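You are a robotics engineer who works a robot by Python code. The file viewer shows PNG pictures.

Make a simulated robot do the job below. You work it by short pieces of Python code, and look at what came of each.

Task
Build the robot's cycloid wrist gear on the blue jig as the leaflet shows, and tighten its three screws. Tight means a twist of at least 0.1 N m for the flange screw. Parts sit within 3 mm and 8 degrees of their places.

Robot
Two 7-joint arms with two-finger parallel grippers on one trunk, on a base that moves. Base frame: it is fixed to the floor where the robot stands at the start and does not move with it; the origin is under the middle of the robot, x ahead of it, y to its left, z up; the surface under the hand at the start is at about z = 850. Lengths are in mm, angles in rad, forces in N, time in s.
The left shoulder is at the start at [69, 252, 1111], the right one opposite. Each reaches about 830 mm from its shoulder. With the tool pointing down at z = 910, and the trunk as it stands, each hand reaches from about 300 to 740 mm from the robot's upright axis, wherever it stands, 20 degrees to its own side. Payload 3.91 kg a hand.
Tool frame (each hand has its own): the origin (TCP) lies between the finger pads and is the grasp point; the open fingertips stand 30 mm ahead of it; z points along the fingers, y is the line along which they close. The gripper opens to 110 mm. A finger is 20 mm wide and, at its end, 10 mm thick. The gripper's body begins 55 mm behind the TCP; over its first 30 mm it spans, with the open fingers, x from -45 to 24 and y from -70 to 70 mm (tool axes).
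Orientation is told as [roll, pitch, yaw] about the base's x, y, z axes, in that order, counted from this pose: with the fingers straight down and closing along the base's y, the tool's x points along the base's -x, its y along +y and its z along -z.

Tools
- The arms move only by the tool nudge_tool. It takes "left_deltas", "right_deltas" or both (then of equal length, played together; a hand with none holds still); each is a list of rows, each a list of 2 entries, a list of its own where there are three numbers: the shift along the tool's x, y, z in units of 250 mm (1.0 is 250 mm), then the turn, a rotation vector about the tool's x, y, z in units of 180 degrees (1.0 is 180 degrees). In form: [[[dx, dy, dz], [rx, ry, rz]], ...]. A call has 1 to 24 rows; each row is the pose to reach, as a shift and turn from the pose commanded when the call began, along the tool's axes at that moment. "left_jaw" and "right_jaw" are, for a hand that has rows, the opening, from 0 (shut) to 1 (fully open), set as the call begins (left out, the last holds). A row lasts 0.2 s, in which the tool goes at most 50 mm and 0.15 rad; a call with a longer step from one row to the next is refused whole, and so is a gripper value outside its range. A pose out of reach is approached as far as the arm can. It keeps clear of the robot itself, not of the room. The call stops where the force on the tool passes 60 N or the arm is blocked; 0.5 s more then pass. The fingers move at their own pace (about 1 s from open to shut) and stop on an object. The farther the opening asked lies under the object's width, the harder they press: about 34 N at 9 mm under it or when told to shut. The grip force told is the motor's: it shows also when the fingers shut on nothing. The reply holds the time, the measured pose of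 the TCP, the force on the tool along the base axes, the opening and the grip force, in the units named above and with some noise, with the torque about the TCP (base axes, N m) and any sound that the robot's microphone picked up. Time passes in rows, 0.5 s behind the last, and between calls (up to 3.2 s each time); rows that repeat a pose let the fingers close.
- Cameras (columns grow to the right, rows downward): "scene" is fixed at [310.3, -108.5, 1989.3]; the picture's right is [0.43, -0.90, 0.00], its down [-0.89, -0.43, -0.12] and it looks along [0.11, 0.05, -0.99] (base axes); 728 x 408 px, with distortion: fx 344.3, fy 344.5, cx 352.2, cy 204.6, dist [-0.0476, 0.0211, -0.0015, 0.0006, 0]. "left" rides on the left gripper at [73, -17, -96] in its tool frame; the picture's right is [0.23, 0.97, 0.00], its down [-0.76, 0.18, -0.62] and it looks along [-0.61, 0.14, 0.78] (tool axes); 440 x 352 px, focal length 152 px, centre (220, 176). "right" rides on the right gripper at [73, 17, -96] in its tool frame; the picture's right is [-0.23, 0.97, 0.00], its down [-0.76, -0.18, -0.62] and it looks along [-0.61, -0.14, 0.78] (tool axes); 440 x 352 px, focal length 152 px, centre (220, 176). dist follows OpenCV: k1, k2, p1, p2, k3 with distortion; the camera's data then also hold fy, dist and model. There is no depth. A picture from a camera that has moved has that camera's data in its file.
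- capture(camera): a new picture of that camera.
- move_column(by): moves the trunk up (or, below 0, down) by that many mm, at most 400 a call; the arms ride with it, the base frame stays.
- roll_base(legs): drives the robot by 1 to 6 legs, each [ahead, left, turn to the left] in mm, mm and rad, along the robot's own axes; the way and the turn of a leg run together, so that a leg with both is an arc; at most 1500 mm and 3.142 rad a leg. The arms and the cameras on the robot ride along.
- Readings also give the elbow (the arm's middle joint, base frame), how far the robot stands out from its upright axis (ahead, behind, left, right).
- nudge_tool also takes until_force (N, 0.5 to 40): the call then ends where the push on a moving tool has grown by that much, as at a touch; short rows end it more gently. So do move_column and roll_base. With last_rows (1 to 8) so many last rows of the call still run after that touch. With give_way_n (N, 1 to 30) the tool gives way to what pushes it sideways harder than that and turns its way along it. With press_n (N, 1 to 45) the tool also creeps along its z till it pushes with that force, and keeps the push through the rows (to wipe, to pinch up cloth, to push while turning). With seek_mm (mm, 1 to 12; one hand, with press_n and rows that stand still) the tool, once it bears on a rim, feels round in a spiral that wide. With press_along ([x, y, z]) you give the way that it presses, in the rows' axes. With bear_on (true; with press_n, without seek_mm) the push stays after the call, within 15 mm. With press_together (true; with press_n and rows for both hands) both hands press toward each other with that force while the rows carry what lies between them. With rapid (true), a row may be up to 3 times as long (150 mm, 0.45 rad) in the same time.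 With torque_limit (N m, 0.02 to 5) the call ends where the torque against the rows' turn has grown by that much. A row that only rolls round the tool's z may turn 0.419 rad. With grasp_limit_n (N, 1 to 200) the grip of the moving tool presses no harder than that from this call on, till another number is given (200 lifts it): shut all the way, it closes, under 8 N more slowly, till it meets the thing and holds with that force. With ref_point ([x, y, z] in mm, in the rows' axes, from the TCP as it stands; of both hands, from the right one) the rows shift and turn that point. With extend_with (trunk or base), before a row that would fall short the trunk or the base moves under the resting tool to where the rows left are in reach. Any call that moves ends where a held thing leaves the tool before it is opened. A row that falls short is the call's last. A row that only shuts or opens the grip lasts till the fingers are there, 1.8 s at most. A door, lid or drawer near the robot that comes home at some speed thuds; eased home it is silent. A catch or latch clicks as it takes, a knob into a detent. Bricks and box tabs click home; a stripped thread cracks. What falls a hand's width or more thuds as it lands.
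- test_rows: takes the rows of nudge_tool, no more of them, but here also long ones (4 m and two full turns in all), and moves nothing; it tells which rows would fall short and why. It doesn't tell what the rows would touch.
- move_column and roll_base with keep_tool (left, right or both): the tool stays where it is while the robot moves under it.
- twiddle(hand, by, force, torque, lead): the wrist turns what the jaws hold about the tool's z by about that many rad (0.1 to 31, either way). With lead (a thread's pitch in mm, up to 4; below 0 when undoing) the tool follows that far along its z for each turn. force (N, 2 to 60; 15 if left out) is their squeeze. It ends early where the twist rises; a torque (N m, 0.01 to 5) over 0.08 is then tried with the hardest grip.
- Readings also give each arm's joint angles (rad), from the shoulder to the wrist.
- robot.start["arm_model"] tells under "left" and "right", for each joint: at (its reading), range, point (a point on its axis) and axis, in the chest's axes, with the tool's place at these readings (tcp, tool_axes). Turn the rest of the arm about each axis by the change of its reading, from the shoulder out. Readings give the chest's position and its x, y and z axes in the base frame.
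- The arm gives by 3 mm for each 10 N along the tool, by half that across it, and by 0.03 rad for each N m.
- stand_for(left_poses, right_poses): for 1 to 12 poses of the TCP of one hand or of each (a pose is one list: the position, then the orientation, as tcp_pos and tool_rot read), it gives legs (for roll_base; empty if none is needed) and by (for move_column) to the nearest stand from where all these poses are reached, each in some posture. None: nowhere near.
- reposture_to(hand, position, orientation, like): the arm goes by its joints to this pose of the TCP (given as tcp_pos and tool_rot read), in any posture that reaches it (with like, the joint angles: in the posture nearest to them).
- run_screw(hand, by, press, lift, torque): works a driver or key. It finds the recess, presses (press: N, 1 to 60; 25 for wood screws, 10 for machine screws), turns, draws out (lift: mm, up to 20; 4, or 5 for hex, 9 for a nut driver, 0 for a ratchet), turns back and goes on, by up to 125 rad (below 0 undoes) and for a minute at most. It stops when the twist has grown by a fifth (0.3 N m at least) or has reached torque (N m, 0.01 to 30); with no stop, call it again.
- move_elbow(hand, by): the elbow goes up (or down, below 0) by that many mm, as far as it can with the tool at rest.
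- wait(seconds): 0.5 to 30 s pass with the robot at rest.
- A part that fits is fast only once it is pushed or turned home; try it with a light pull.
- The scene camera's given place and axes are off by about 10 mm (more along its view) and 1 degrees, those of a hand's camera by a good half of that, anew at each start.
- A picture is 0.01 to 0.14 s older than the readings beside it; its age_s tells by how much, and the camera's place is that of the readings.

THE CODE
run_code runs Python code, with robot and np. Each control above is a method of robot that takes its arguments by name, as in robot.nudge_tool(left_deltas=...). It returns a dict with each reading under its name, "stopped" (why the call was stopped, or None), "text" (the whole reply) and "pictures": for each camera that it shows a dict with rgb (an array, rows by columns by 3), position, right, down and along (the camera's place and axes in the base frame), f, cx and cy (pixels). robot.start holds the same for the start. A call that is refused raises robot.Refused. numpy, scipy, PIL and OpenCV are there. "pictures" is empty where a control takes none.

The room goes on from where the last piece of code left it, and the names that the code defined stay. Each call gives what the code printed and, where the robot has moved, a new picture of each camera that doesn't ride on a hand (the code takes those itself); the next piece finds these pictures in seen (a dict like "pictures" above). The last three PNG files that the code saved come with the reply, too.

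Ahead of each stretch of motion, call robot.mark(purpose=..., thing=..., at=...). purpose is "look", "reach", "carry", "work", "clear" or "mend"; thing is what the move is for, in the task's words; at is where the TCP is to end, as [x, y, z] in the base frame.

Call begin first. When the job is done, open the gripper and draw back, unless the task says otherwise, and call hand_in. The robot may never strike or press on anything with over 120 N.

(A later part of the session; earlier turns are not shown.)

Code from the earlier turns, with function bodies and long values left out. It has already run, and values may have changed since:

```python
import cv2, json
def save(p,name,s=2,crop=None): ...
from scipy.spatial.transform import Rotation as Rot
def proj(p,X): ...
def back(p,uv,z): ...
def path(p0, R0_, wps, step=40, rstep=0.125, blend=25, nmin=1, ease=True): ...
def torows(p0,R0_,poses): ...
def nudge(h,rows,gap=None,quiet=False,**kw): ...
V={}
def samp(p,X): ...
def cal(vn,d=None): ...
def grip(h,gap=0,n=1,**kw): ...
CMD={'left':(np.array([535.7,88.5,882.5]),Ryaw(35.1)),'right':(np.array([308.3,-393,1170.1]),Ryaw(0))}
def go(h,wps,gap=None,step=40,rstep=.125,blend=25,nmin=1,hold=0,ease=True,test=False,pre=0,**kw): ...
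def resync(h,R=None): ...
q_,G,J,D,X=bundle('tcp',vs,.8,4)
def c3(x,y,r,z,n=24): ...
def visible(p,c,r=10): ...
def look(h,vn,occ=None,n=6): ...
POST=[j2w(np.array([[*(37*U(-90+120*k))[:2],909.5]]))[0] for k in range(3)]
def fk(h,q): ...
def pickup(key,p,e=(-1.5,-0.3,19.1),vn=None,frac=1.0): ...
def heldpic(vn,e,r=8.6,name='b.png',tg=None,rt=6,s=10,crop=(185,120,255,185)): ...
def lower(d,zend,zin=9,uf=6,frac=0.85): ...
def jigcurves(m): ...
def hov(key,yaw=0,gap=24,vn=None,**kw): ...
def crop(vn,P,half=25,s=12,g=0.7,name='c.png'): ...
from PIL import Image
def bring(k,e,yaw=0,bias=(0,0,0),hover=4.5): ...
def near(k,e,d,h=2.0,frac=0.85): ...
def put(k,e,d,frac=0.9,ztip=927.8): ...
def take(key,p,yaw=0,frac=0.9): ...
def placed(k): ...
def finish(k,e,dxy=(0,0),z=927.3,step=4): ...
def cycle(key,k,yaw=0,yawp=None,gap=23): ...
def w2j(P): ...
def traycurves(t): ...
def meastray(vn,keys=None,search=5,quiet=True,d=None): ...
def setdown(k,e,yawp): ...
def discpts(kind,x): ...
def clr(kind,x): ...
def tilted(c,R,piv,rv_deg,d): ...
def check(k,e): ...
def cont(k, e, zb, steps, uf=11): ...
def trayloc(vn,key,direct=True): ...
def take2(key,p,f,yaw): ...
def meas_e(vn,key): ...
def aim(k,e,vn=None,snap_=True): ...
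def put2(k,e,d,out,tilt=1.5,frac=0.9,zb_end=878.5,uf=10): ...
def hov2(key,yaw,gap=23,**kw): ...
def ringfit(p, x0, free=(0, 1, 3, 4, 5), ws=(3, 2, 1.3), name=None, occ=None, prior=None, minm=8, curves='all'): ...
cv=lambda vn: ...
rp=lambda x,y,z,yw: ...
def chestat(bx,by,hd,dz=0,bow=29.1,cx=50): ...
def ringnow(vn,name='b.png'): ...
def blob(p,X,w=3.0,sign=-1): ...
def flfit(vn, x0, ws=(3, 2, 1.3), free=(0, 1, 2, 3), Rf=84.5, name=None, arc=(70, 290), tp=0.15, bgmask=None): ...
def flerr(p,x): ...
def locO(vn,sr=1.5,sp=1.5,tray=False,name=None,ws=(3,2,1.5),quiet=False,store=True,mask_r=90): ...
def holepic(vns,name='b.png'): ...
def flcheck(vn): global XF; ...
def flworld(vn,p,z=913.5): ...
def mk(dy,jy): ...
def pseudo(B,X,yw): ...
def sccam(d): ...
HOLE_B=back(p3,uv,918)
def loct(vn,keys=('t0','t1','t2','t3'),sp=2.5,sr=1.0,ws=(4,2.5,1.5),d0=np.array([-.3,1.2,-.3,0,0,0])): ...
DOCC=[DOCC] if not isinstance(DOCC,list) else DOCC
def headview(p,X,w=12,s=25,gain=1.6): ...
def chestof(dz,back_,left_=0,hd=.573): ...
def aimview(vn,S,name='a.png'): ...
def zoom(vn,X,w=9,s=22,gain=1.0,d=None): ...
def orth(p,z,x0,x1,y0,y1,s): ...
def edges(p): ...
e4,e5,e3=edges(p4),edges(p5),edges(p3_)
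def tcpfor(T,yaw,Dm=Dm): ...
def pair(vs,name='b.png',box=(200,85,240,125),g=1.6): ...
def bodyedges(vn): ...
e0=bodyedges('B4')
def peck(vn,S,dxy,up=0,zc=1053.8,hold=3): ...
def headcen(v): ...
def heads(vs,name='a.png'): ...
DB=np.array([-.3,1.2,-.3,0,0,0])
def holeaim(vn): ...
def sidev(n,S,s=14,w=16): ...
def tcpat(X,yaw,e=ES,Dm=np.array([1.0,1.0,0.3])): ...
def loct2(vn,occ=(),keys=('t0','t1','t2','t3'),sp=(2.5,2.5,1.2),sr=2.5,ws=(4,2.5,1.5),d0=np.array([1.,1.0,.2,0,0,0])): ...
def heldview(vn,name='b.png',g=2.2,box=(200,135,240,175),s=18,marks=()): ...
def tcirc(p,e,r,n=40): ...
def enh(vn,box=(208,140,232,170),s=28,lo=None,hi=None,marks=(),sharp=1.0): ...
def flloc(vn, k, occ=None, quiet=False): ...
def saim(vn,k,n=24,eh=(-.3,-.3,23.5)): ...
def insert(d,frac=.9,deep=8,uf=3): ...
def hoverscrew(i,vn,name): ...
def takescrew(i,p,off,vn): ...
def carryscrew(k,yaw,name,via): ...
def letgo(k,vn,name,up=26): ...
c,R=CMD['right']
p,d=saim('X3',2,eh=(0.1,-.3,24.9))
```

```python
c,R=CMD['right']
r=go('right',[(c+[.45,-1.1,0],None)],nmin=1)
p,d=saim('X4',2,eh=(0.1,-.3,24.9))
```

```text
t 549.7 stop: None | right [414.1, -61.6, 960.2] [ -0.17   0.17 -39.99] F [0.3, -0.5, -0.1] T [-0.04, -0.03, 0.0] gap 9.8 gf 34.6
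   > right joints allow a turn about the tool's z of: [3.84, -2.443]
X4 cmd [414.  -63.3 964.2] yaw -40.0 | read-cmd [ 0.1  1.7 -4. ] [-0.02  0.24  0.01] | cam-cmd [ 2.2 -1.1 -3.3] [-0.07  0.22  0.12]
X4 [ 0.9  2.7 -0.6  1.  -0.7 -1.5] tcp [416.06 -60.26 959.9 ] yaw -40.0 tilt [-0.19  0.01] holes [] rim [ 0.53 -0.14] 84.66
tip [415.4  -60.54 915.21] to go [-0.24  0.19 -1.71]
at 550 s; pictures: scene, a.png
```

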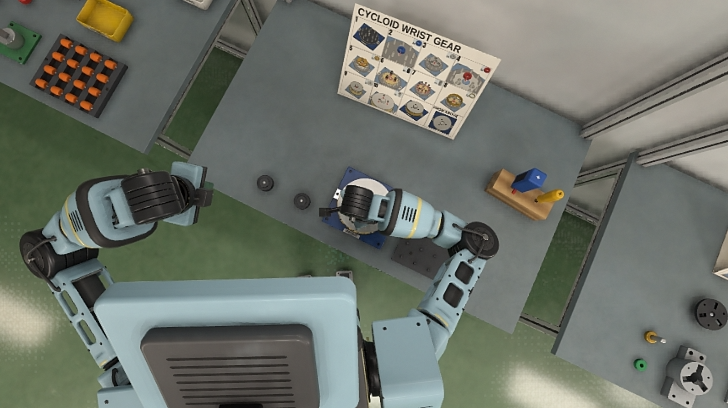

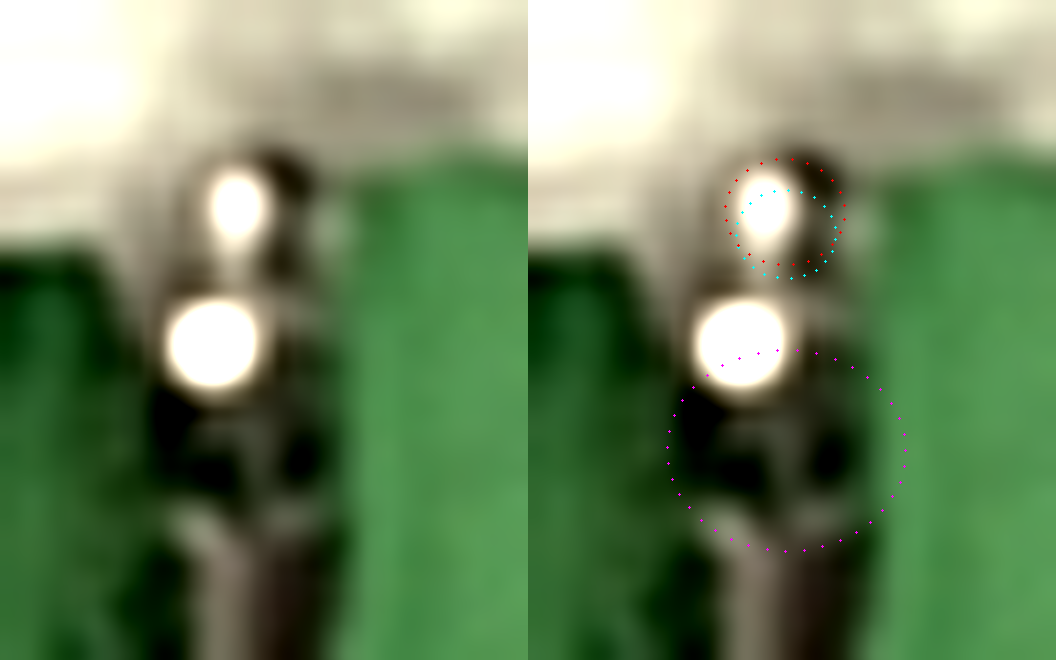

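```python
robot.mark(purpose='carry',thing='third flange screw',at=[415,-60,951])
r=insert(np.array([.1,.15,-1.7]),frac=1,deep=11.5,uf=2.5);p,d=saim('X5',2,eh=(0.1,-.3,24.9))
```

```text
t 551.9 stop: stopped in row 8 (right hand): the force on the tool changed by as much as was asked; the commanded pose now lies on the row's line, as far along as the tool got | right [413.8, -61.2, 958.2] [ -0.06   0.17 -39.99] F [1.2, 1.2, -0.2] T [0.04, -0.06, 0.0] gap 9.8 gf 34.2
   > right joints allow a turn about the tool's z of: [3.84, -2.443]
   > stopped in row 8 (right hand): the force on the tool changed by as much as was asked; the commanded pose now lies on the row's line, as far along as the tool got
X5 cmd [414.3 -62.5 957.9] yaw -40.0 | read-cmd [-0.5  1.3  0.3] [ 0.02  0.06 -0.02] | cam-cmd [ 0.5 -1.3 -0.3] [-0.02 -0.06  0.02]
X5 [ 0.1  1.4 -1.5  1.3 -0.7 -1.1] tcp [414.35 -61.11 956.38] yaw -40.0 tilt [-0.07  0.12] holes [] rim [ 0.12 -0.14] 84.64
tip [413.79 -61.31 911.68] to go [0.95 0.97 1.82]
at 552 s; pictures: scene, a.png
```

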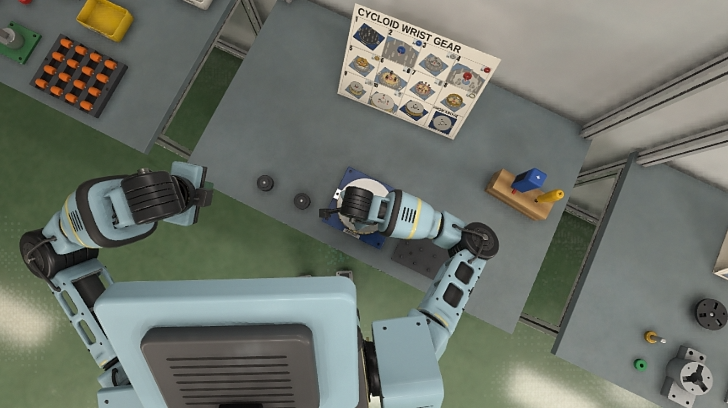

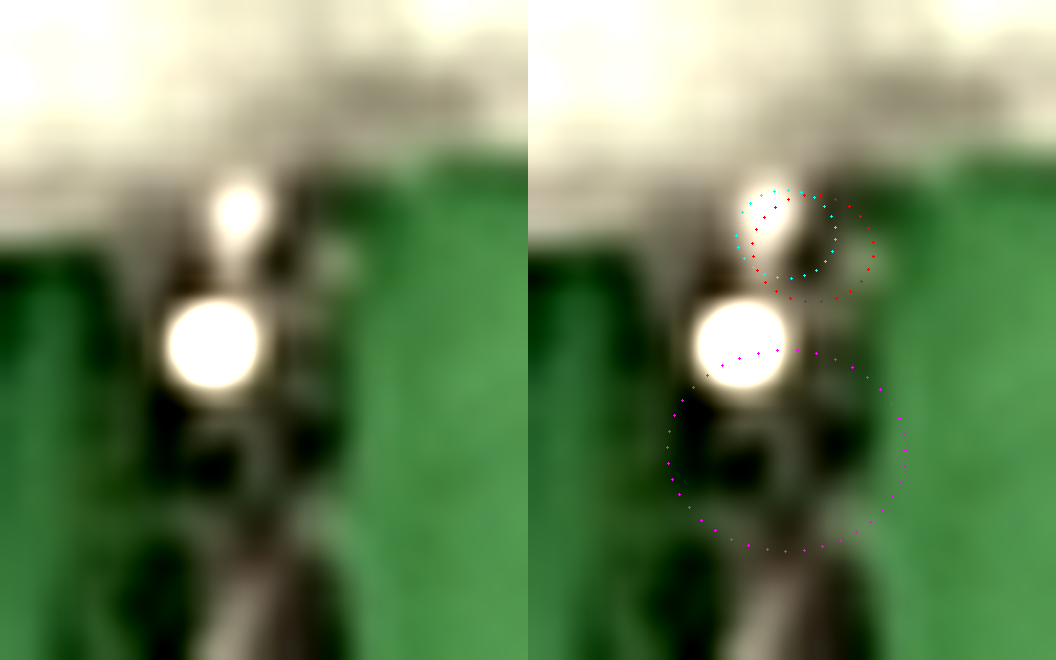

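```python
c,R=CMD['right']
zs=np.r_[0,np.arange(-1.2,-10,-1.2)]
ps=[(c+[.85,.85,z],R) for z in zs]
r=nudge('right',torows(c,R,ps),until_force=3.5);CMD['right']=ps[-1]
if r['stopped']:resync('right')
p,d=saim('X6',2,eh=(0.1,-.3,24.9))
```

```text
t 554.0 stop: None | right [413.8, -61.4, 949.3] [ -0.17   0.17 -39.99] F [0.5, 0.8, 0.7] T [0.04, 0.0, 0.0] gap 9.8 gf 33.7
   > right joints allow a turn about the tool's z of: [3.84, -2.443]
X6 cmd [415.1 -61.6 948.3] yaw -40.0 | read-cmd [-1.3  0.2  1. ] [-0.07  0.13 -0.02] | cam-cmd [ 1.1 -2.5  1.3] [-0.13 -0.06  0.14]
X6 [ 0.4  2.3 -0.3  1.2 -0.5 -2.5] tcp [415.39 -60.51 949.15] yaw -40.1 tilt [-0.12  0.01] holes [] rim [ 0.09 -0.23] 84.69
tip [414.79 -60.79 904.45] to go [-0.08  0.36  9.05]
at 554 s; pictures: scene, a.png
```

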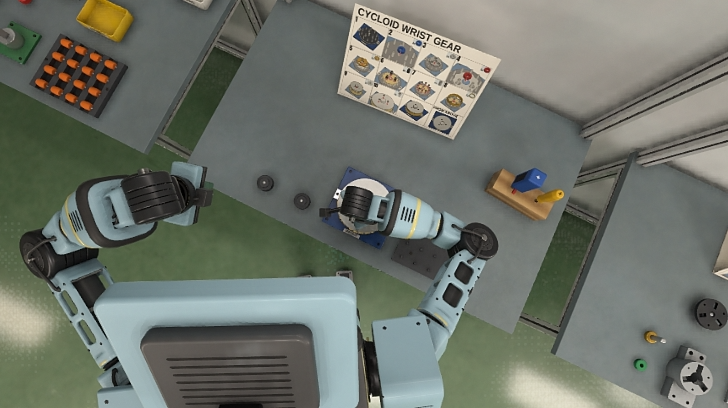

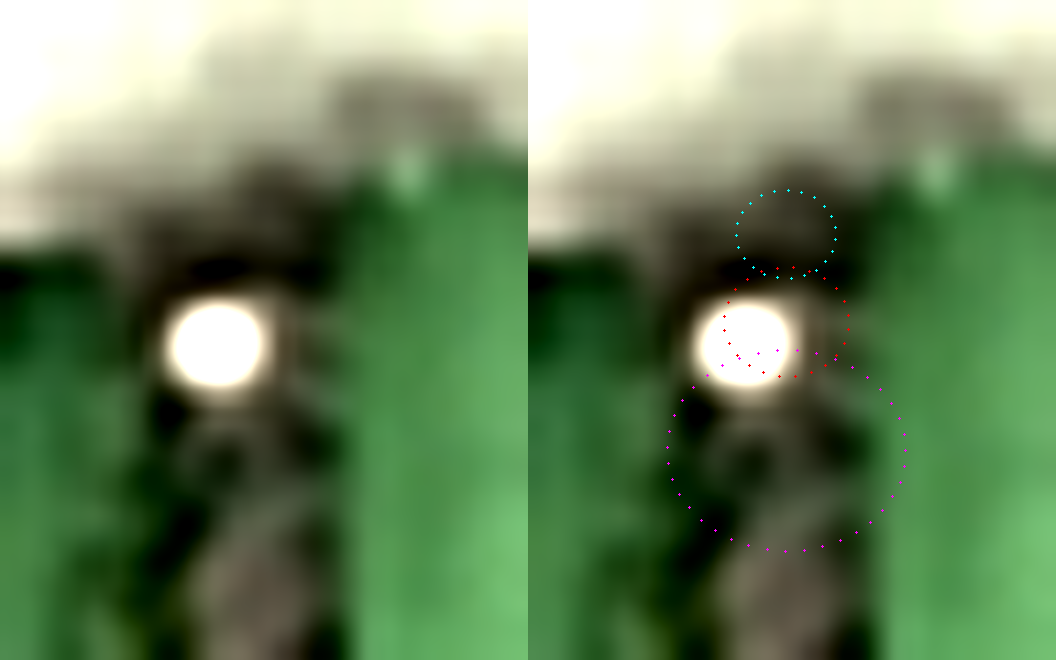

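```python
letgo(2,'X7','third flange screw',up=40)
p=cal('X7',D['X7'])
save(V['X7'],'a.png',2.5)
save(seen['scene'],'c.png',10,(325,165,405,245))
```

```text
t 556.3 stop: None | right [415.0, -60.9, 988.6] [ -0.17   0.17 -39.99] F [-0.3, -0.8, 0.1] T [0.02, 0.01, 0.03] gap 16.6 gf 0.1
   > right joints allow a turn about the tool's z of: [3.665, -2.443]
X7 cmd [415.1 -61.6 988.3] yaw -40.0 | read-cmd [-0.1  0.7  0.3] [-0.07  0.13 -0.02] | cam-cmd [ 0.  -1.9 -0.1] [0.01 0.06 0.12]
X7 [ 0.5  1.2 -0.2  0.9 -0.2 -1.9] tcp [415.59 -61.01 988.21] yaw -40.0 tilt [-0.2   0.07] holes [] rim [ 0.23 -0.03] 84.71
at 556 s; pictures: scene, b.png, a.png, c.png
```

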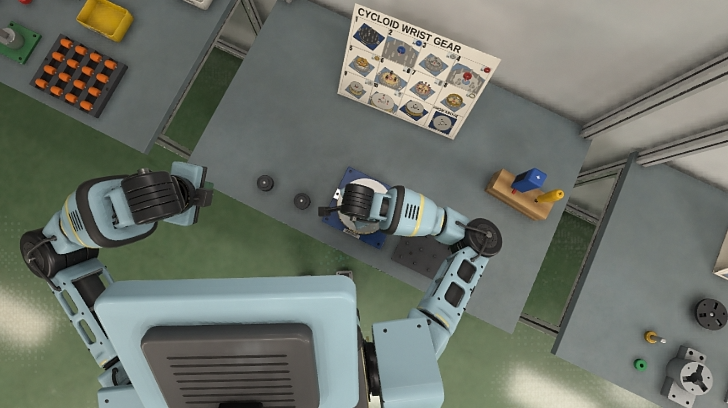

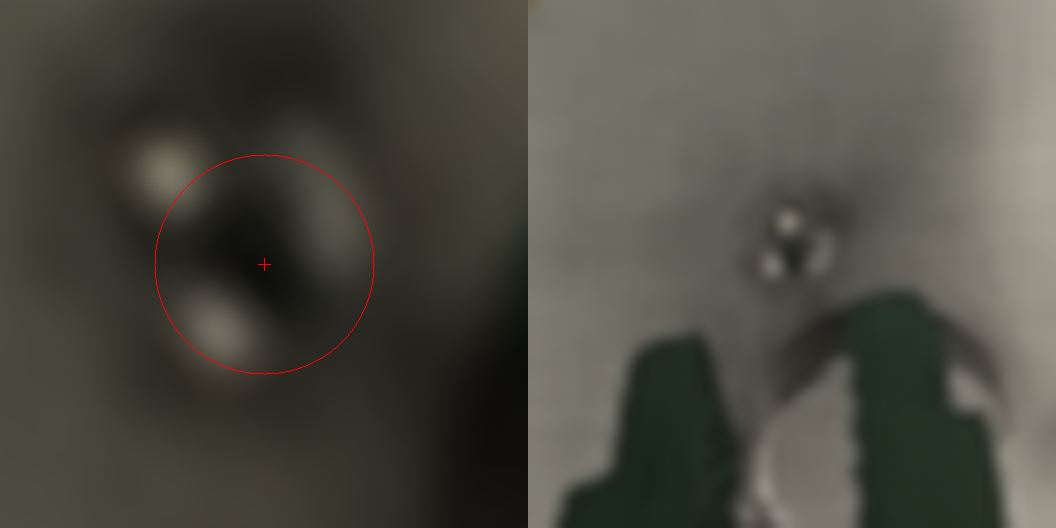

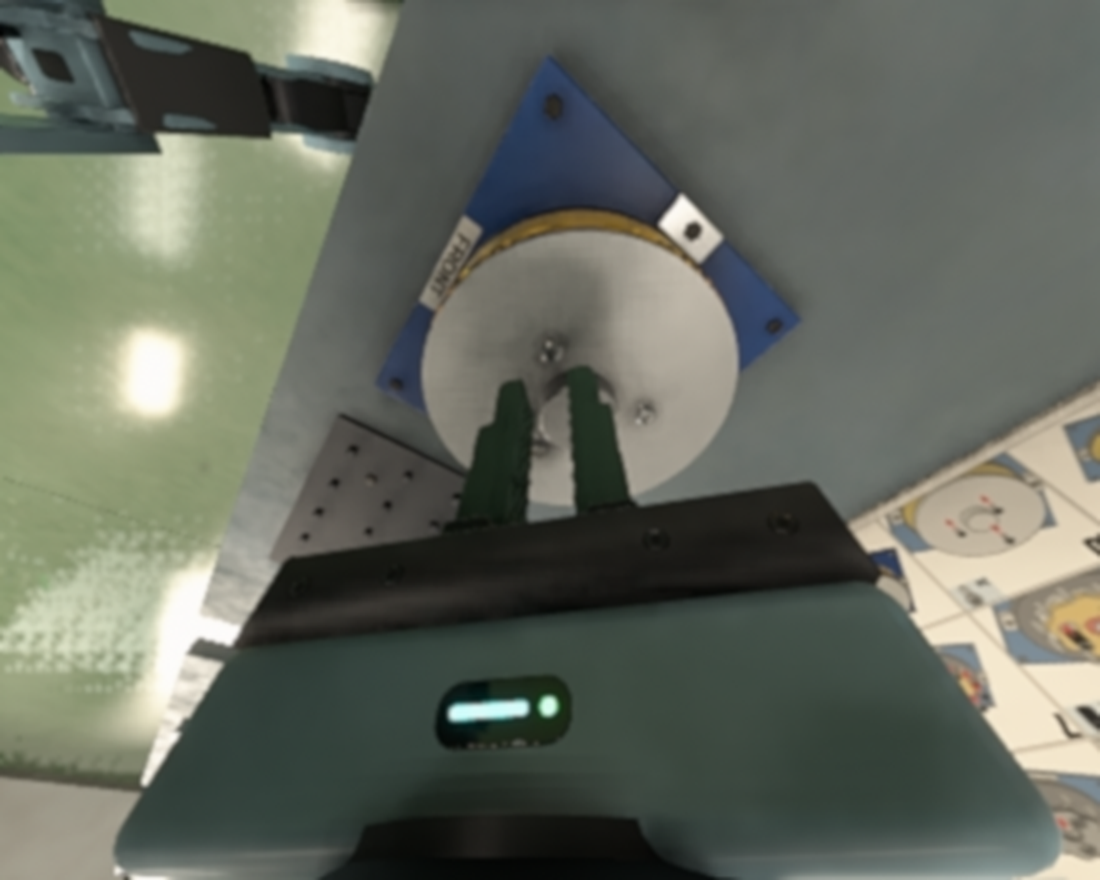

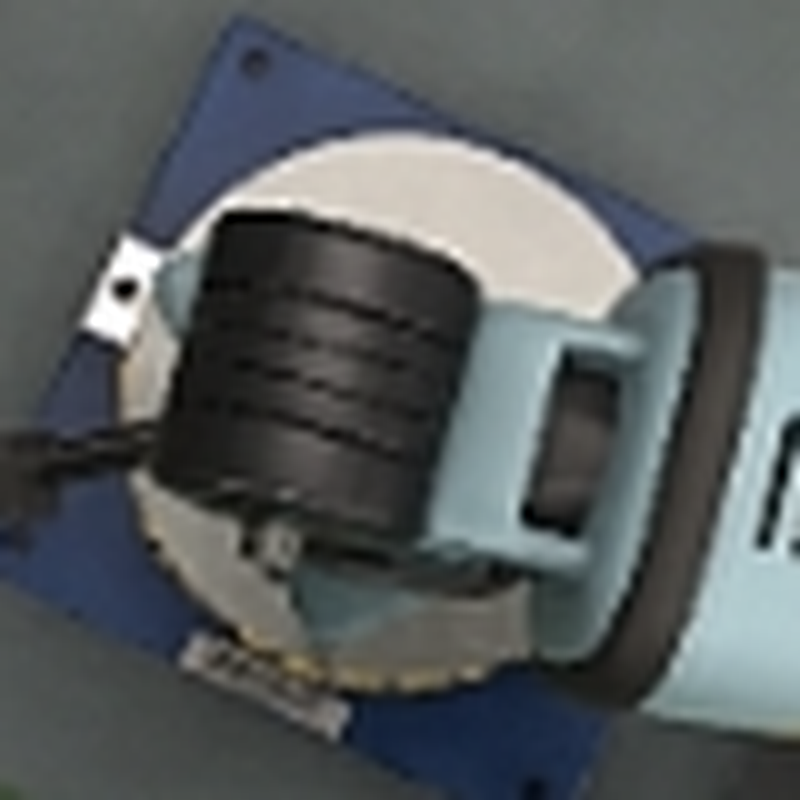

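```python
resync('right');c,R=CMD['right']
h=np.array([694.5,-461.5,1120.])
robot.mark(purpose='reach',thing='electric driver',at=h.tolist())
wp=[(np.array([450,-130,1060.]),-55),(np.array([620,-380,1135.]),-90),(h+[0,0,6],-95),(h,-95)]
print(go('right',wp,test=True))
r=go('right',wp,gap=66,step=42,blend=25)
look('right','B9',n=16);D['B9']=DB.copy();p=cal('B9',DB)
save(V['B9'],'a.png',4,(140,60,300,220))
```

```text
every row is in reach
t 560.2 stop: None | right [696.7, -456.7, 1121.8] [  0.23  -0.23 -95.17] F [0.3, -1.3, -0.5] T [0.02, -0.02, 0.0] gap 66.2 gf 0.0
   > right joints allow a turn about the tool's z of: [4.189, -1.745]
B9 cmd [ 694.5 -461.5 1120. ] yaw -95.0 | read-cmd [2.2 4.8 1.8] [-0.25 -0.21 -0.17] | cam-cmd [3.4 0.8 2.2] [-0.33 -0.13 -0.04]
at 560 s; pictures: scene, a.png
```

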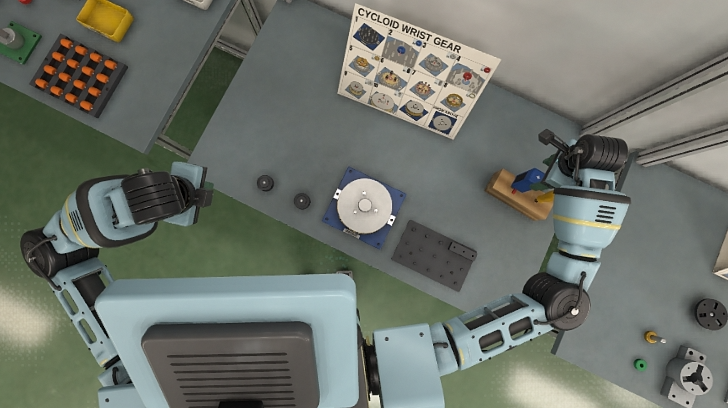

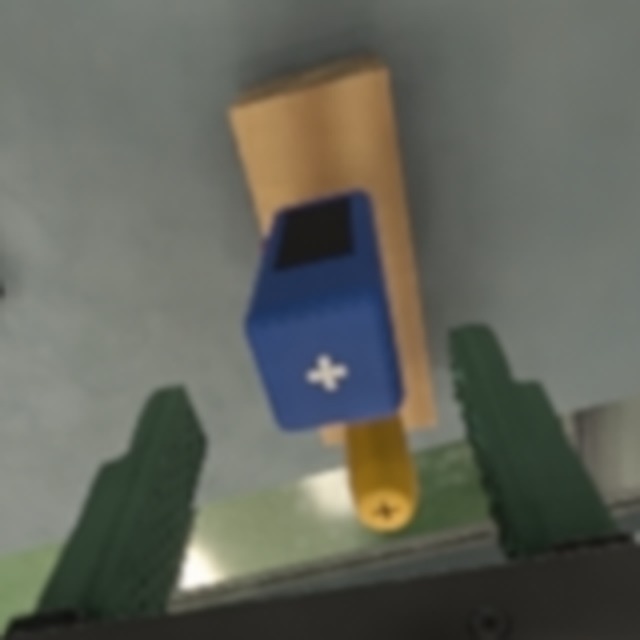

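```python
def drivertop(vn,d):
    p=cal(vn,d);e=edges(p)-e5;dd=np.array([e[:4].mean(),e[4:].mean(),0])
    uv0=np.array({'B2':[220.3,147.8],'B9':[221.7,153.2]}[vn]);uv=blob(p,back(p,uv0,1074),w=8,sign=1);T=back(p,uv,1074)
    print(vn,'edges',e.round(2),'top',T.round(2),'top-hole',(T-HOLE_B-dd).round(2))
    return p,T,HOLE_B+dd
p2,T2_,H2_=drivertop('B2',DB);p9,T9_,H9_=drivertop('B9',DB)
ims=[]
for pp,T in((p2,T2_),(p9,T9_)):
    im=np.clip(orth(pp,1074,T[0]-30,T[0]+30,T[1]-30,T[1]+30,9)*1.3,0,255).astype(np.uint8).copy()
    a=np.radians(-5);P=np.array([[sx*21,sy*21] for sx,sy in((1,1),(1,-1),(-1,-1),(-1,1))])@np.array([[np.cos(a),np.sin(a)],[-np.sin(a),np.cos(a)]])
    cv2.polylines(im,[np.int32(np.stack([270+P[:,0]*9,270-P[:,1]*9],1))],True,(255,0,0),1);ims.append(im)
Image.fromarray(np.hstack(ims)).save('a.png')
```

```text
B2 edges [ 2.7   2.97  2.59  2.62  1.03  0.73  0.33  0.03 -0.24] top [ 697.5  -465.88 1074.  ] top-hole [ -2.54  -0.12 156.  ]
B9 edges [ 1.53  1.54  1.72  1.62 -0.25 -0.12 -0.34 -0.07 -0.27] top [ 697.1  -463.05 1074.  ] top-hole [ -1.82   3.3  156.  ]
at 560 s; pictures: a.png
```

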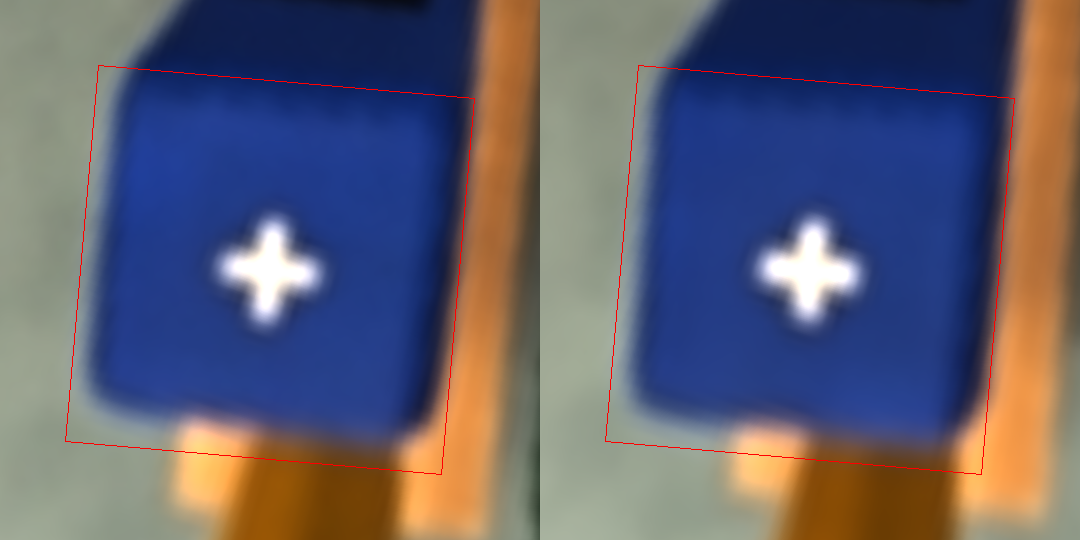

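```python
c,R=CMD['right'];print(p9['tcp'],np.degrees(p9['R'][:2,2]))
tg=np.array([H9_[0],H9_[1]+2.8,1033.]);d=tg-p9['tcp']
# wanted tool z = (0,-0.9deg); present true tilt -> extra rotation
t_now=np.degrees(p9['R'][:2,2]);dt=np.array([0,-.9])-t_now
Rn=Rot.from_rotvec(np.radians([dt[1],-dt[0],0])).as_matrix()@R;print(d,np.degrees((Rn@R.T@p9['R'])[:2,2]))
robot.mark(purpose='reach',thing='electric driver',at=tg.round().tolist())
r=go('right',[(c+[d[0],d[1]+1.0,-22],Rn),(c+d,Rn)],step=24,blend=0)
look('right','B10',n=12);D['B10']=DB.copy();p=cal('B10',DB)
e=edges(p)-e5;dd=np.array([e[:4].mean(),e[4:].mean(),0]);print(e.round(2),'hole in tool',((HOLE_B+dd-p['tcp'])@p['R']).round(2),np.degrees(p['R'][:2,2]))
print((bodyedges('B10')-e0).round(2),(bodyedges('B3')-e0).round(2))
save(V['B10'],'a.png',4,(140,60,300,220))
```

```text
[ 696.98485689 -457.49117536 1121.68189678] [ 0.16840359 -0.29118037]
[  1.93670695  -6.05418718 -88.68189678] [ 0.00001013 -0.89996337]
t 562.6 stop: None | right [696.5, -463.0, 1034.6] [  0.06  -0.86 -95.11] F [-0.2, 0.0, 0.5] T [-0.01, 0.01, 0.04] gap 66.2 gf 0.1
   > right joints allow a turn about the tool's z of: [4.189, -1.745]
B10 cmd [ 696.4 -467.6 1031.3] yaw -95.0 | read-cmd [0.1 4.6 3.3] [-0.25 -0.15 -0.11] | cam-cmd [1.2 1.4 2.1] [-0.26 -0.26 -0.2 ]
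[0.24 0.13 0.48 0.14 0.51 0.28 0.42 0.48 0.19] hole in tool [ -0.59   0.8  115.75] [ 0.03427093 -0.86440468]
[-0.91 -0.83 -1.35 -1.41 -0.26 -0.74 -0.39 -1.02] [-0.   -0.05  0.03  0.14  0.53  0.6   0.7   0.94]
at 563 s; pictures: scene, a.png
```

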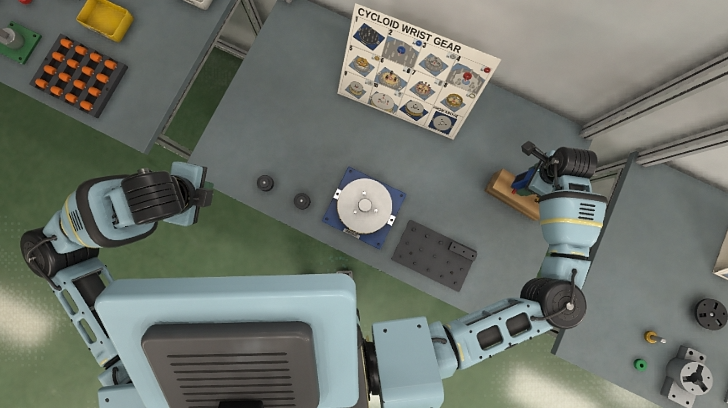

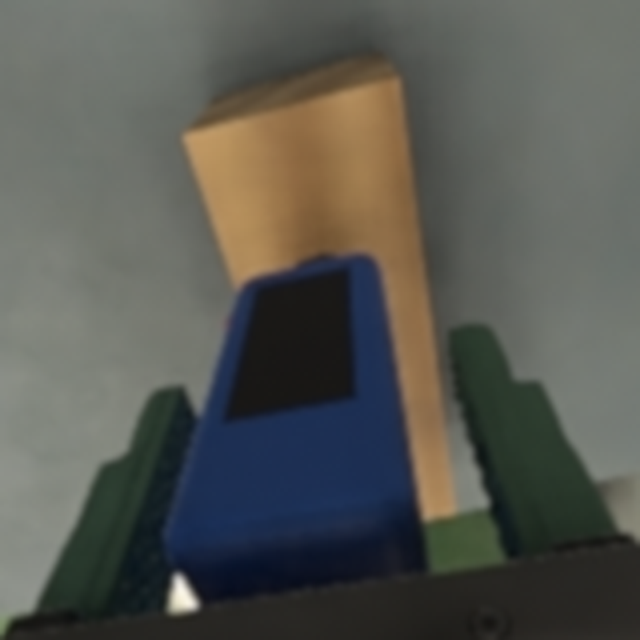

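```python
r=grip('right',0)
look('right','B11',n=8);print((bodyedges('B11')-e0).round(2))
resync('right');c,R=CMD['right'];GRIP2=(c.copy(),R.copy())
TIP=np.array([0.2,-.5,178.8])
hA=np.array([POST[0][0],POST[0][1],925+178.8+14])-np.array([1.0,1.2,0])
robot.mark(purpose='carry',thing='electric driver',at=hA.round().tolist())
up=c-R[:,2]*72
wp=[(up,R),(up+[-12,14,18],-95),(np.array([520,-230,1134.]),-92),(hA+[4,-10,10],-90),(hA,-90)]
pre=[(c-R[:,2]*z,R) for z in(5,16,32,50,68)]
ps=pre+path(pre[-1][0],R,wp[1:],step=40,blend=14)
rows=torows(c,R,ps);t=robot.test_rows(right_deltas=rows)['text'];print(len(rows),t,[q.round().tolist() for q,_ in ps[4:9]]);assert 'every row' in t
r=nudge('right',rows);CMD['right']=ps[-1]
print(r['right_joint angles'])
look('right','Y0',n=16);print((bodyedges('Y0')-e0).round(2))
FREE=[];p,H=flloc('Y0',0,occ=DOCC)
save(V['Y0'],'a.png',2.5);save(V['Y0'],'b.png',14,(195,85,245,135))
```

```text
t 563.6 stop: None | right [697.0, -463.1, 1034.5] [  0.23  -0.74 -95.23] F [0.6, 0.3, 0.1] T [0.0, 0.01, 0.0] gap 42.1 gf 33.9
   > right joints allow a turn about the tool's z of: [4.189, -1.745]
B11 cmd [ 696.4 -467.6 1031.3] yaw -95.0 | read-cmd [0.6 4.5 3.2] [-0.15 -0.33 -0.22] | cam-cmd [2.3 0.1 2.3] [-0.21 -0.37 -0.15]
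[-0.89 -0.82 -1.38 -1.43 -0.24 -0.07 -0.11 -0.04]
18 every row is in reach [[698.0, -464.0, 1102.0], [688.0, -453.0, 1119.0], [666.0, -425.0, 1125.0], [644.0, -394.0, 1127.0], [621.0, -364.0, 1128.0]]
t 567.6 stop: None | right [444.2, -116.2, 1120.8] [ -0.52   0.06 -90.07] F [-0.1, 0.1, -3.2] T [0.02, -0.01, -0.02] gap 42.1 gf 34.0
   > right joints allow a turn about the tool's z of: [2.793, -3.142]
[1.452, 1.035, -1.141, 2.231, -1.51, 1.824, 0.185]
Y0 cmd [ 445.6 -116.9 1117.8] yaw -90.0 | read-cmd [-1.4  0.7  3. ] [ 0.06  0.52 -0.07] | cam-cmd [-0.8 -2.2  2.2] [-0.01  0.39  0.02]
[-1.37 -0.86 -1.3  -1.56 -0.32 -0.14 -0.16 -0.05]
Y0 [ 1.   0.5 -1.3 -0.1 -0.2 -1.2] tcp [ 445.44 -117.12 1119.1 ] yaw -90.1 tilt [-0.44  0.02] holes [] rim [-0.46  0.11] 84.44
at 568 s; pictures: scene, a.png, b.png
```

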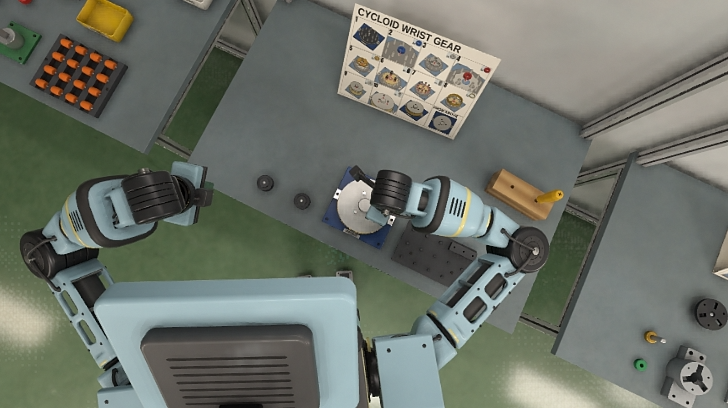

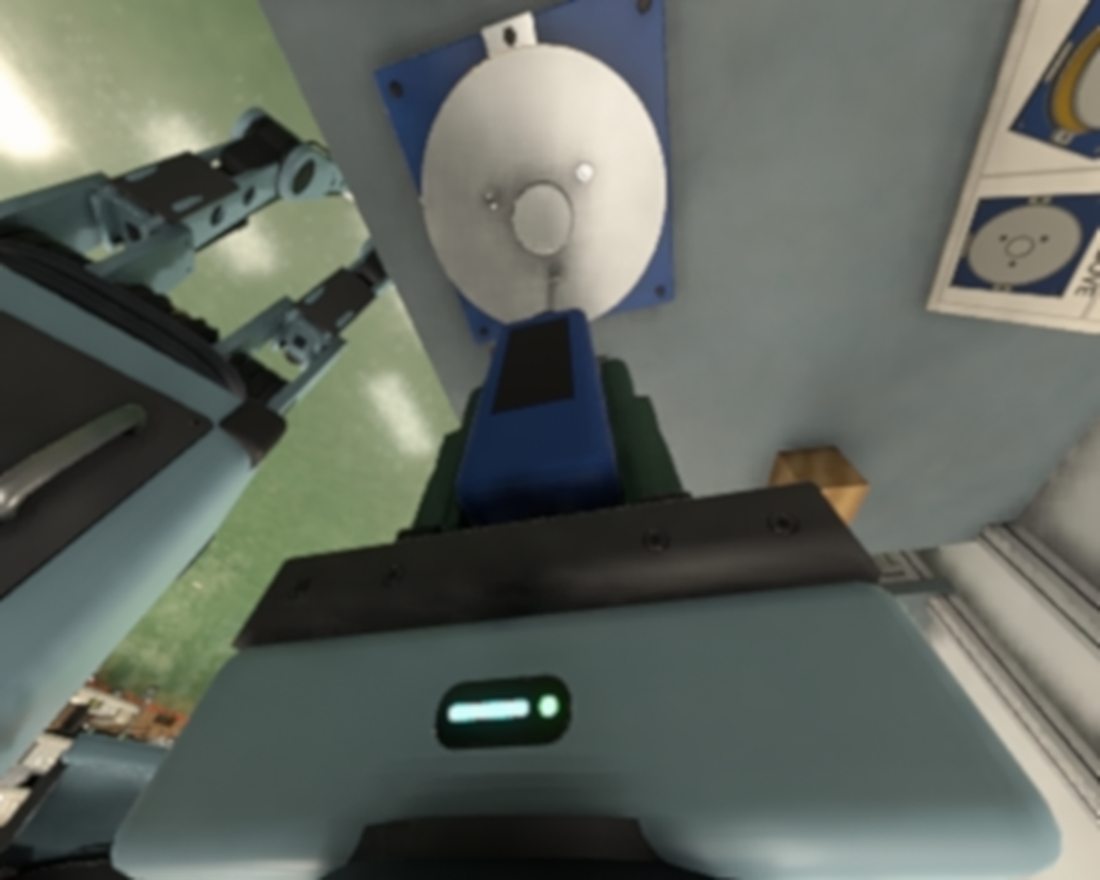

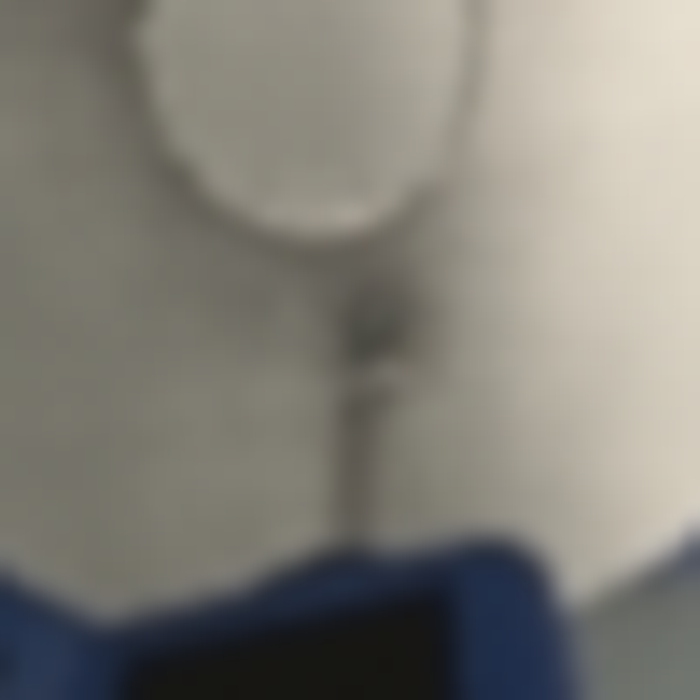

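```python
def hv(vn,X,s=12,w=10,sharp=.8):
    p=dict(cal(vn,D[vn]));I=p['f32'].astype(np.float32);p['f32']=I+sharp*(I-cv2.GaussianBlur(I,(0,0),1.1))
    xs=np.arange(-w,w,1/s)+.5/s;A,B=np.meshgrid(xs,xs);J=samp(p,np.stack([X[0]+A,X[1]-B,A*0+X[2]],-1)).astype(np.float32)
    lo,hi=np.percentile(J,1),np.percentile(J,99);im=np.clip((J-lo)/(hi-lo)*255,0,255).astype(np.uint8).copy()
    c=int(w*s);cv2.circle(im,(c,c),int(5*s),(255,0,0),1);cv2.drawMarker(im,(c,c),(255,0,0),0,10,1);cv2.putText(im,vn,(2,14),0,.5,(255,255,0),1);return im
HD=[np.r_[P_[:2],925.] for P_ in POST]
rows=[np.hstack([hv(v,HD[k]) for v in vs]) for k,vs in enumerate((('U7','W2','X2','X7','Y0'),('W5','X2','X6','X7','Y0'),('X7','X7','X7','X7','Y0')))]
Image.fromarray(np.vstack(rows)).save('a.png')
for v in('U7','W2','W5','X2','X6','X7','Y0'):print(v,cal(v,D[v])['position'].round())
```

```text
U7 [ 467.  -35. 1080.]
W2 [ 556.  -26. 1070.]
W5 [ 555.  -24. 1082.]
X2 [ 368.    8. 1068.]
X6 [ 367.    7. 1052.]
X7 [ 367.    7. 1092.]
Y0 [ 467.  -36. 1222.]
at 568 s; pictures: a.png
```

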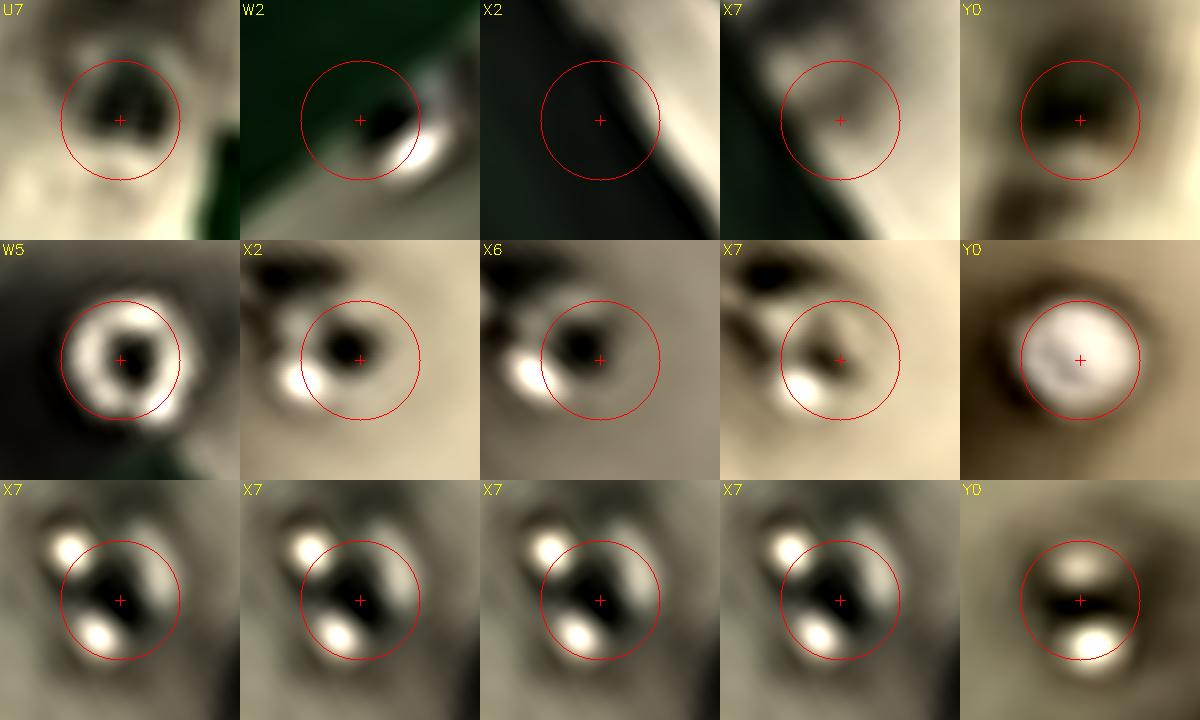

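```python
TIP=np.array([0.2,-.5,177.9]);HD=[np.r_[P_[:2]+[.3,-.3],923.2] for P_ in POST]
def daim(vn,k,n=16,snap_=True):
    if snap_:look('right',vn,n=n)
    p,H=flloc(vn,k,occ=DOCC);S=HD[k]+np.r_[(H-np.r_[POST[k][:2],913.5])[:2]*.6,0];tip=p['tcp']+p['R']@TIP
    print('tip',tip.round(2),'to go',(S-tip).round(2),'head in tool',((S-p['tcp'])@p['R']).round(2))
    uv=proj(p,p['tcp']+p['R']@TIP);b=enh(vn,box=(211,102,231,126),s=20,marks=[(c3(*S[:2],5,S[2]),(255,0,0)),(tcirc(p,TIP,1.2,12),(0,255,255))])
    Image.fromarray(np.hstack([enh(vn,box=(211,102,231,126),s=20),b,hv(vn,S,s=24)])).save('a.png');return p,S,tip
def plumbto(p,S,up,frac=.9):
    c,R=CMD['right'];t=np.degrees(p['R'][:2,2]);Rr=Rot.from_rotvec(np.radians([-t[1],t[0],0])).as_matrix()
    d=S+[0,0,up]-Rr@p['R']@TIP-p['tcp'];d[:2]*=frac;return (c+d,Rr@R)
p,S,tip=daim('Y0',0,snap_=False)
w=plumbto(p,S,5.5);print(w[0]-CMD['right'][0])
robot.mark(purpose='reach',thing='first flange screw',at=[447,-116,1107])
r=go('right',[w],step=5,until_force=3)
p,S,tip=daim('Y1',0)
```

```text
Y0 [ 1.   0.5 -1.3 -0.1 -0.2 -1.2] tcp [ 445.44 -117.12 1119.1 ] yaw -90.1 tilt [-0.44  0.02] holes [] rim [-0.46  0.11] 84.44
tip [ 443.58 -116.86  941.21] to go [  3.07   0.89 -18.01] head in tool [  1.09   2.7  195.89]
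[  1.53254362   0.86220415 -12.50340411]
t 568.9 stop: None | right [445.9, -115.9, 1108.0] [  0.06  -0.11 -90.07] F [-0.2, 0.1, -3.0] T [-0.02, 0.03, 0.0] gap 42.1 gf 33.8
   > right joints allow a turn about the tool's z of: [2.793, -3.142]
Y1 cmd [ 447.2 -116.1 1105.3] yaw -90.0 | read-cmd [-1.3  0.2  2.7] [-0.09  0.38 -0.07] | cam-cmd [-1.1 -2.6  1.6] [-0.19  0.24  0.09]
Y1 [ 1.6  1.5 -1.5 -0.2 -0.2 -2.5] tcp [ 447.58 -115.77 1105.99] yaw -90.1 tilt [ 0.14 -0.17] holes [] rim [-0.58  0.2 ] 84.39
tip [ 447.51 -116.11  928.09] to go [-0.94  0.19 -4.89] head in tool [  0.41  -1.45 182.78]
at 569 s; pictures: scene, a.png
```

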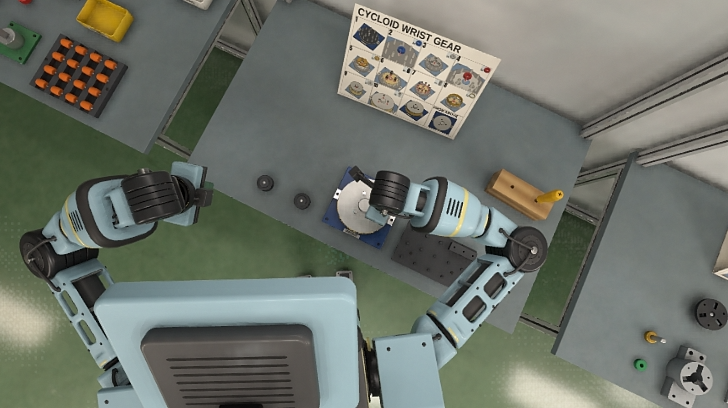

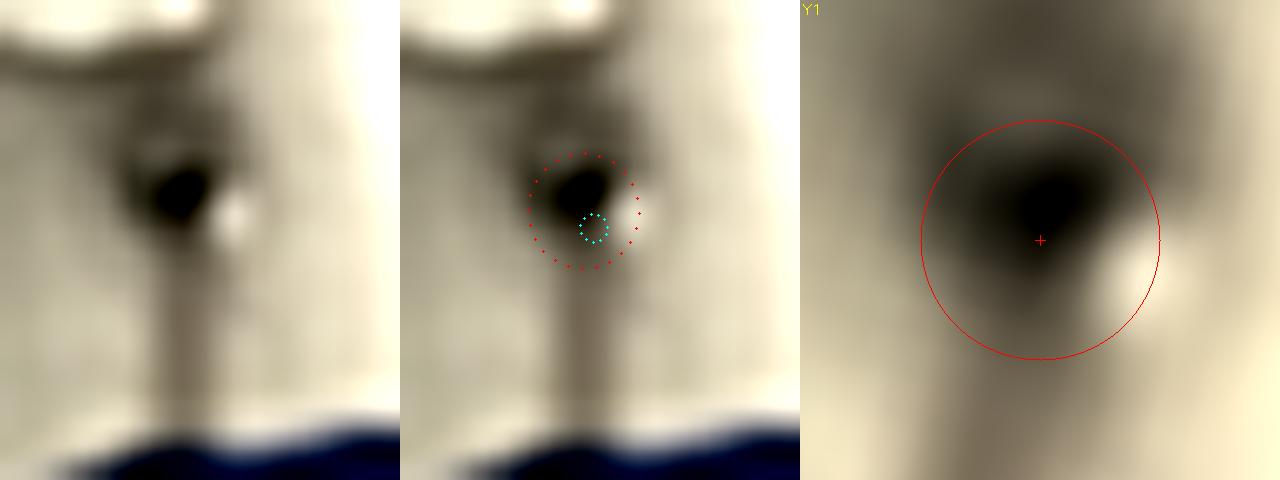

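```python
c,R=CMD['right']
robot.mark(purpose='reach',thing='first flange screw',at=[447,-116,1102])
ps=[(c+[-.7,.2,z],R) for z in(-.5,-1.7,-2.9,-4.1,-5.3,-6.5,-7.5)]
r=nudge('right',torows(c,R,ps),until_force=3);CMD['right']=ps[-1]
if r['stopped']:resync('right')
p,S,tip=daim('Y2',0)
```

```text
t 570.9 stop: stopped in row 7 (right hand): the force on the tool changed by as much as was asked; the commanded pose now lies on the row's line, as far along as the tool got | right [443.3, -115.9, 1104.4] [  0.06  -0.11 -90.07] F [0.1, -1.3, -3.6] T [0.01, 0.03, -0.01] gap 42.1 gf 34.1
   > right joints allow a turn about the tool's z of: [2.793, -3.142]
   > stopped in row 7 (right hand): the force on the tool changed by as much as was asked; the commanded pose now lies on the row's line, as far along as the tool got
Y2 cmd [ 444.1 -117.1 1104.9] yaw -90.0 | read-cmd [-0.8  1.2 -0.5] [ 0.08  0.02 -0.09] | cam-cmd [ 0.8 -1.2  0.5] [-0.08 -0.02  0.09]
Y2 [ 2.7  1.2 -0.6 -0.1 -0.6 -2.5] tcp [ 446.79 -115.9  1104.24] yaw -90.1 tilt [ 0.11 -0.2 ] holes [] rim [-0.4   0.12] 84.42
tip [ 446.64 -116.34  926.34] to go [ 0.04  0.38 -3.14] head in tool [  0.59  -0.46 181.03]
at 571 s; pictures: scene, a.png
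```

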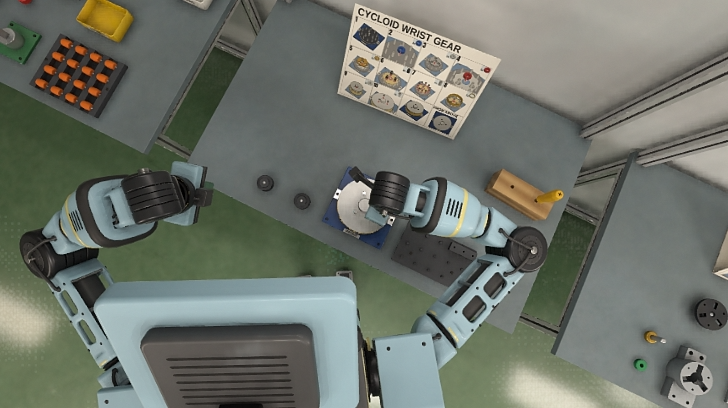

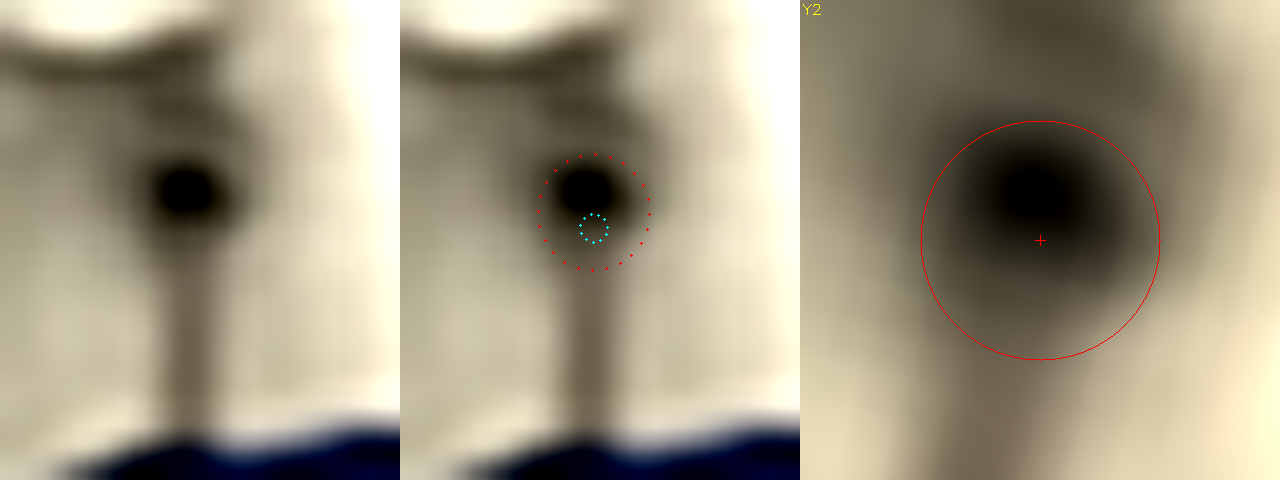

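```python
c,R=CMD['right']
robot.mark(purpose='work',thing='first flange screw',at=[447,-116,1096])
r=go('right',[(c+[0,0.4,-1.0],None)],step=1.5,hold=4,press_n=6);print(r.get('right_mean force'))
p,S,tip=daim('Y3',0)
```

```text
t 572.4 stop: None | right [444.6, -116.4, 1102.7] [  0.06   0.   -90.07] F [0.6, -0.2, 2.5] T [0.01, 0.02, 0.01] gap 42.1 gf 33.9
   > right joints allow a turn about the tool's z of: [2.793, -3.142]
   resync [ 445.3 -116.8 1101.9]
[-0.59, 0.4, 3.45]
Y3 cmd [ 445.3 -116.8 1101.9] yaw -90.0 | read-cmd [-0.7  0.4  0.8] [ 0.04  0.1  -0.05] | cam-cmd [ 0.6 -0.4 -1.1] [-0.05 -0.14  0.06]
Y3 [ 1.6  1.  -0.8 -0.1 -0.4 -1.4] tcp [ 446.84 -115.8  1100.98] yaw -90.1 tilt [ 0.2  -0.05] holes [] rim [-0.42  0.03] 84.45
tip [ 446.95 -115.76  923.08] to go [-0.28 -0.25  0.12] head in tool [ -0.05  -0.78 177.78]
at 575 s; pictures: scene, a.png
```

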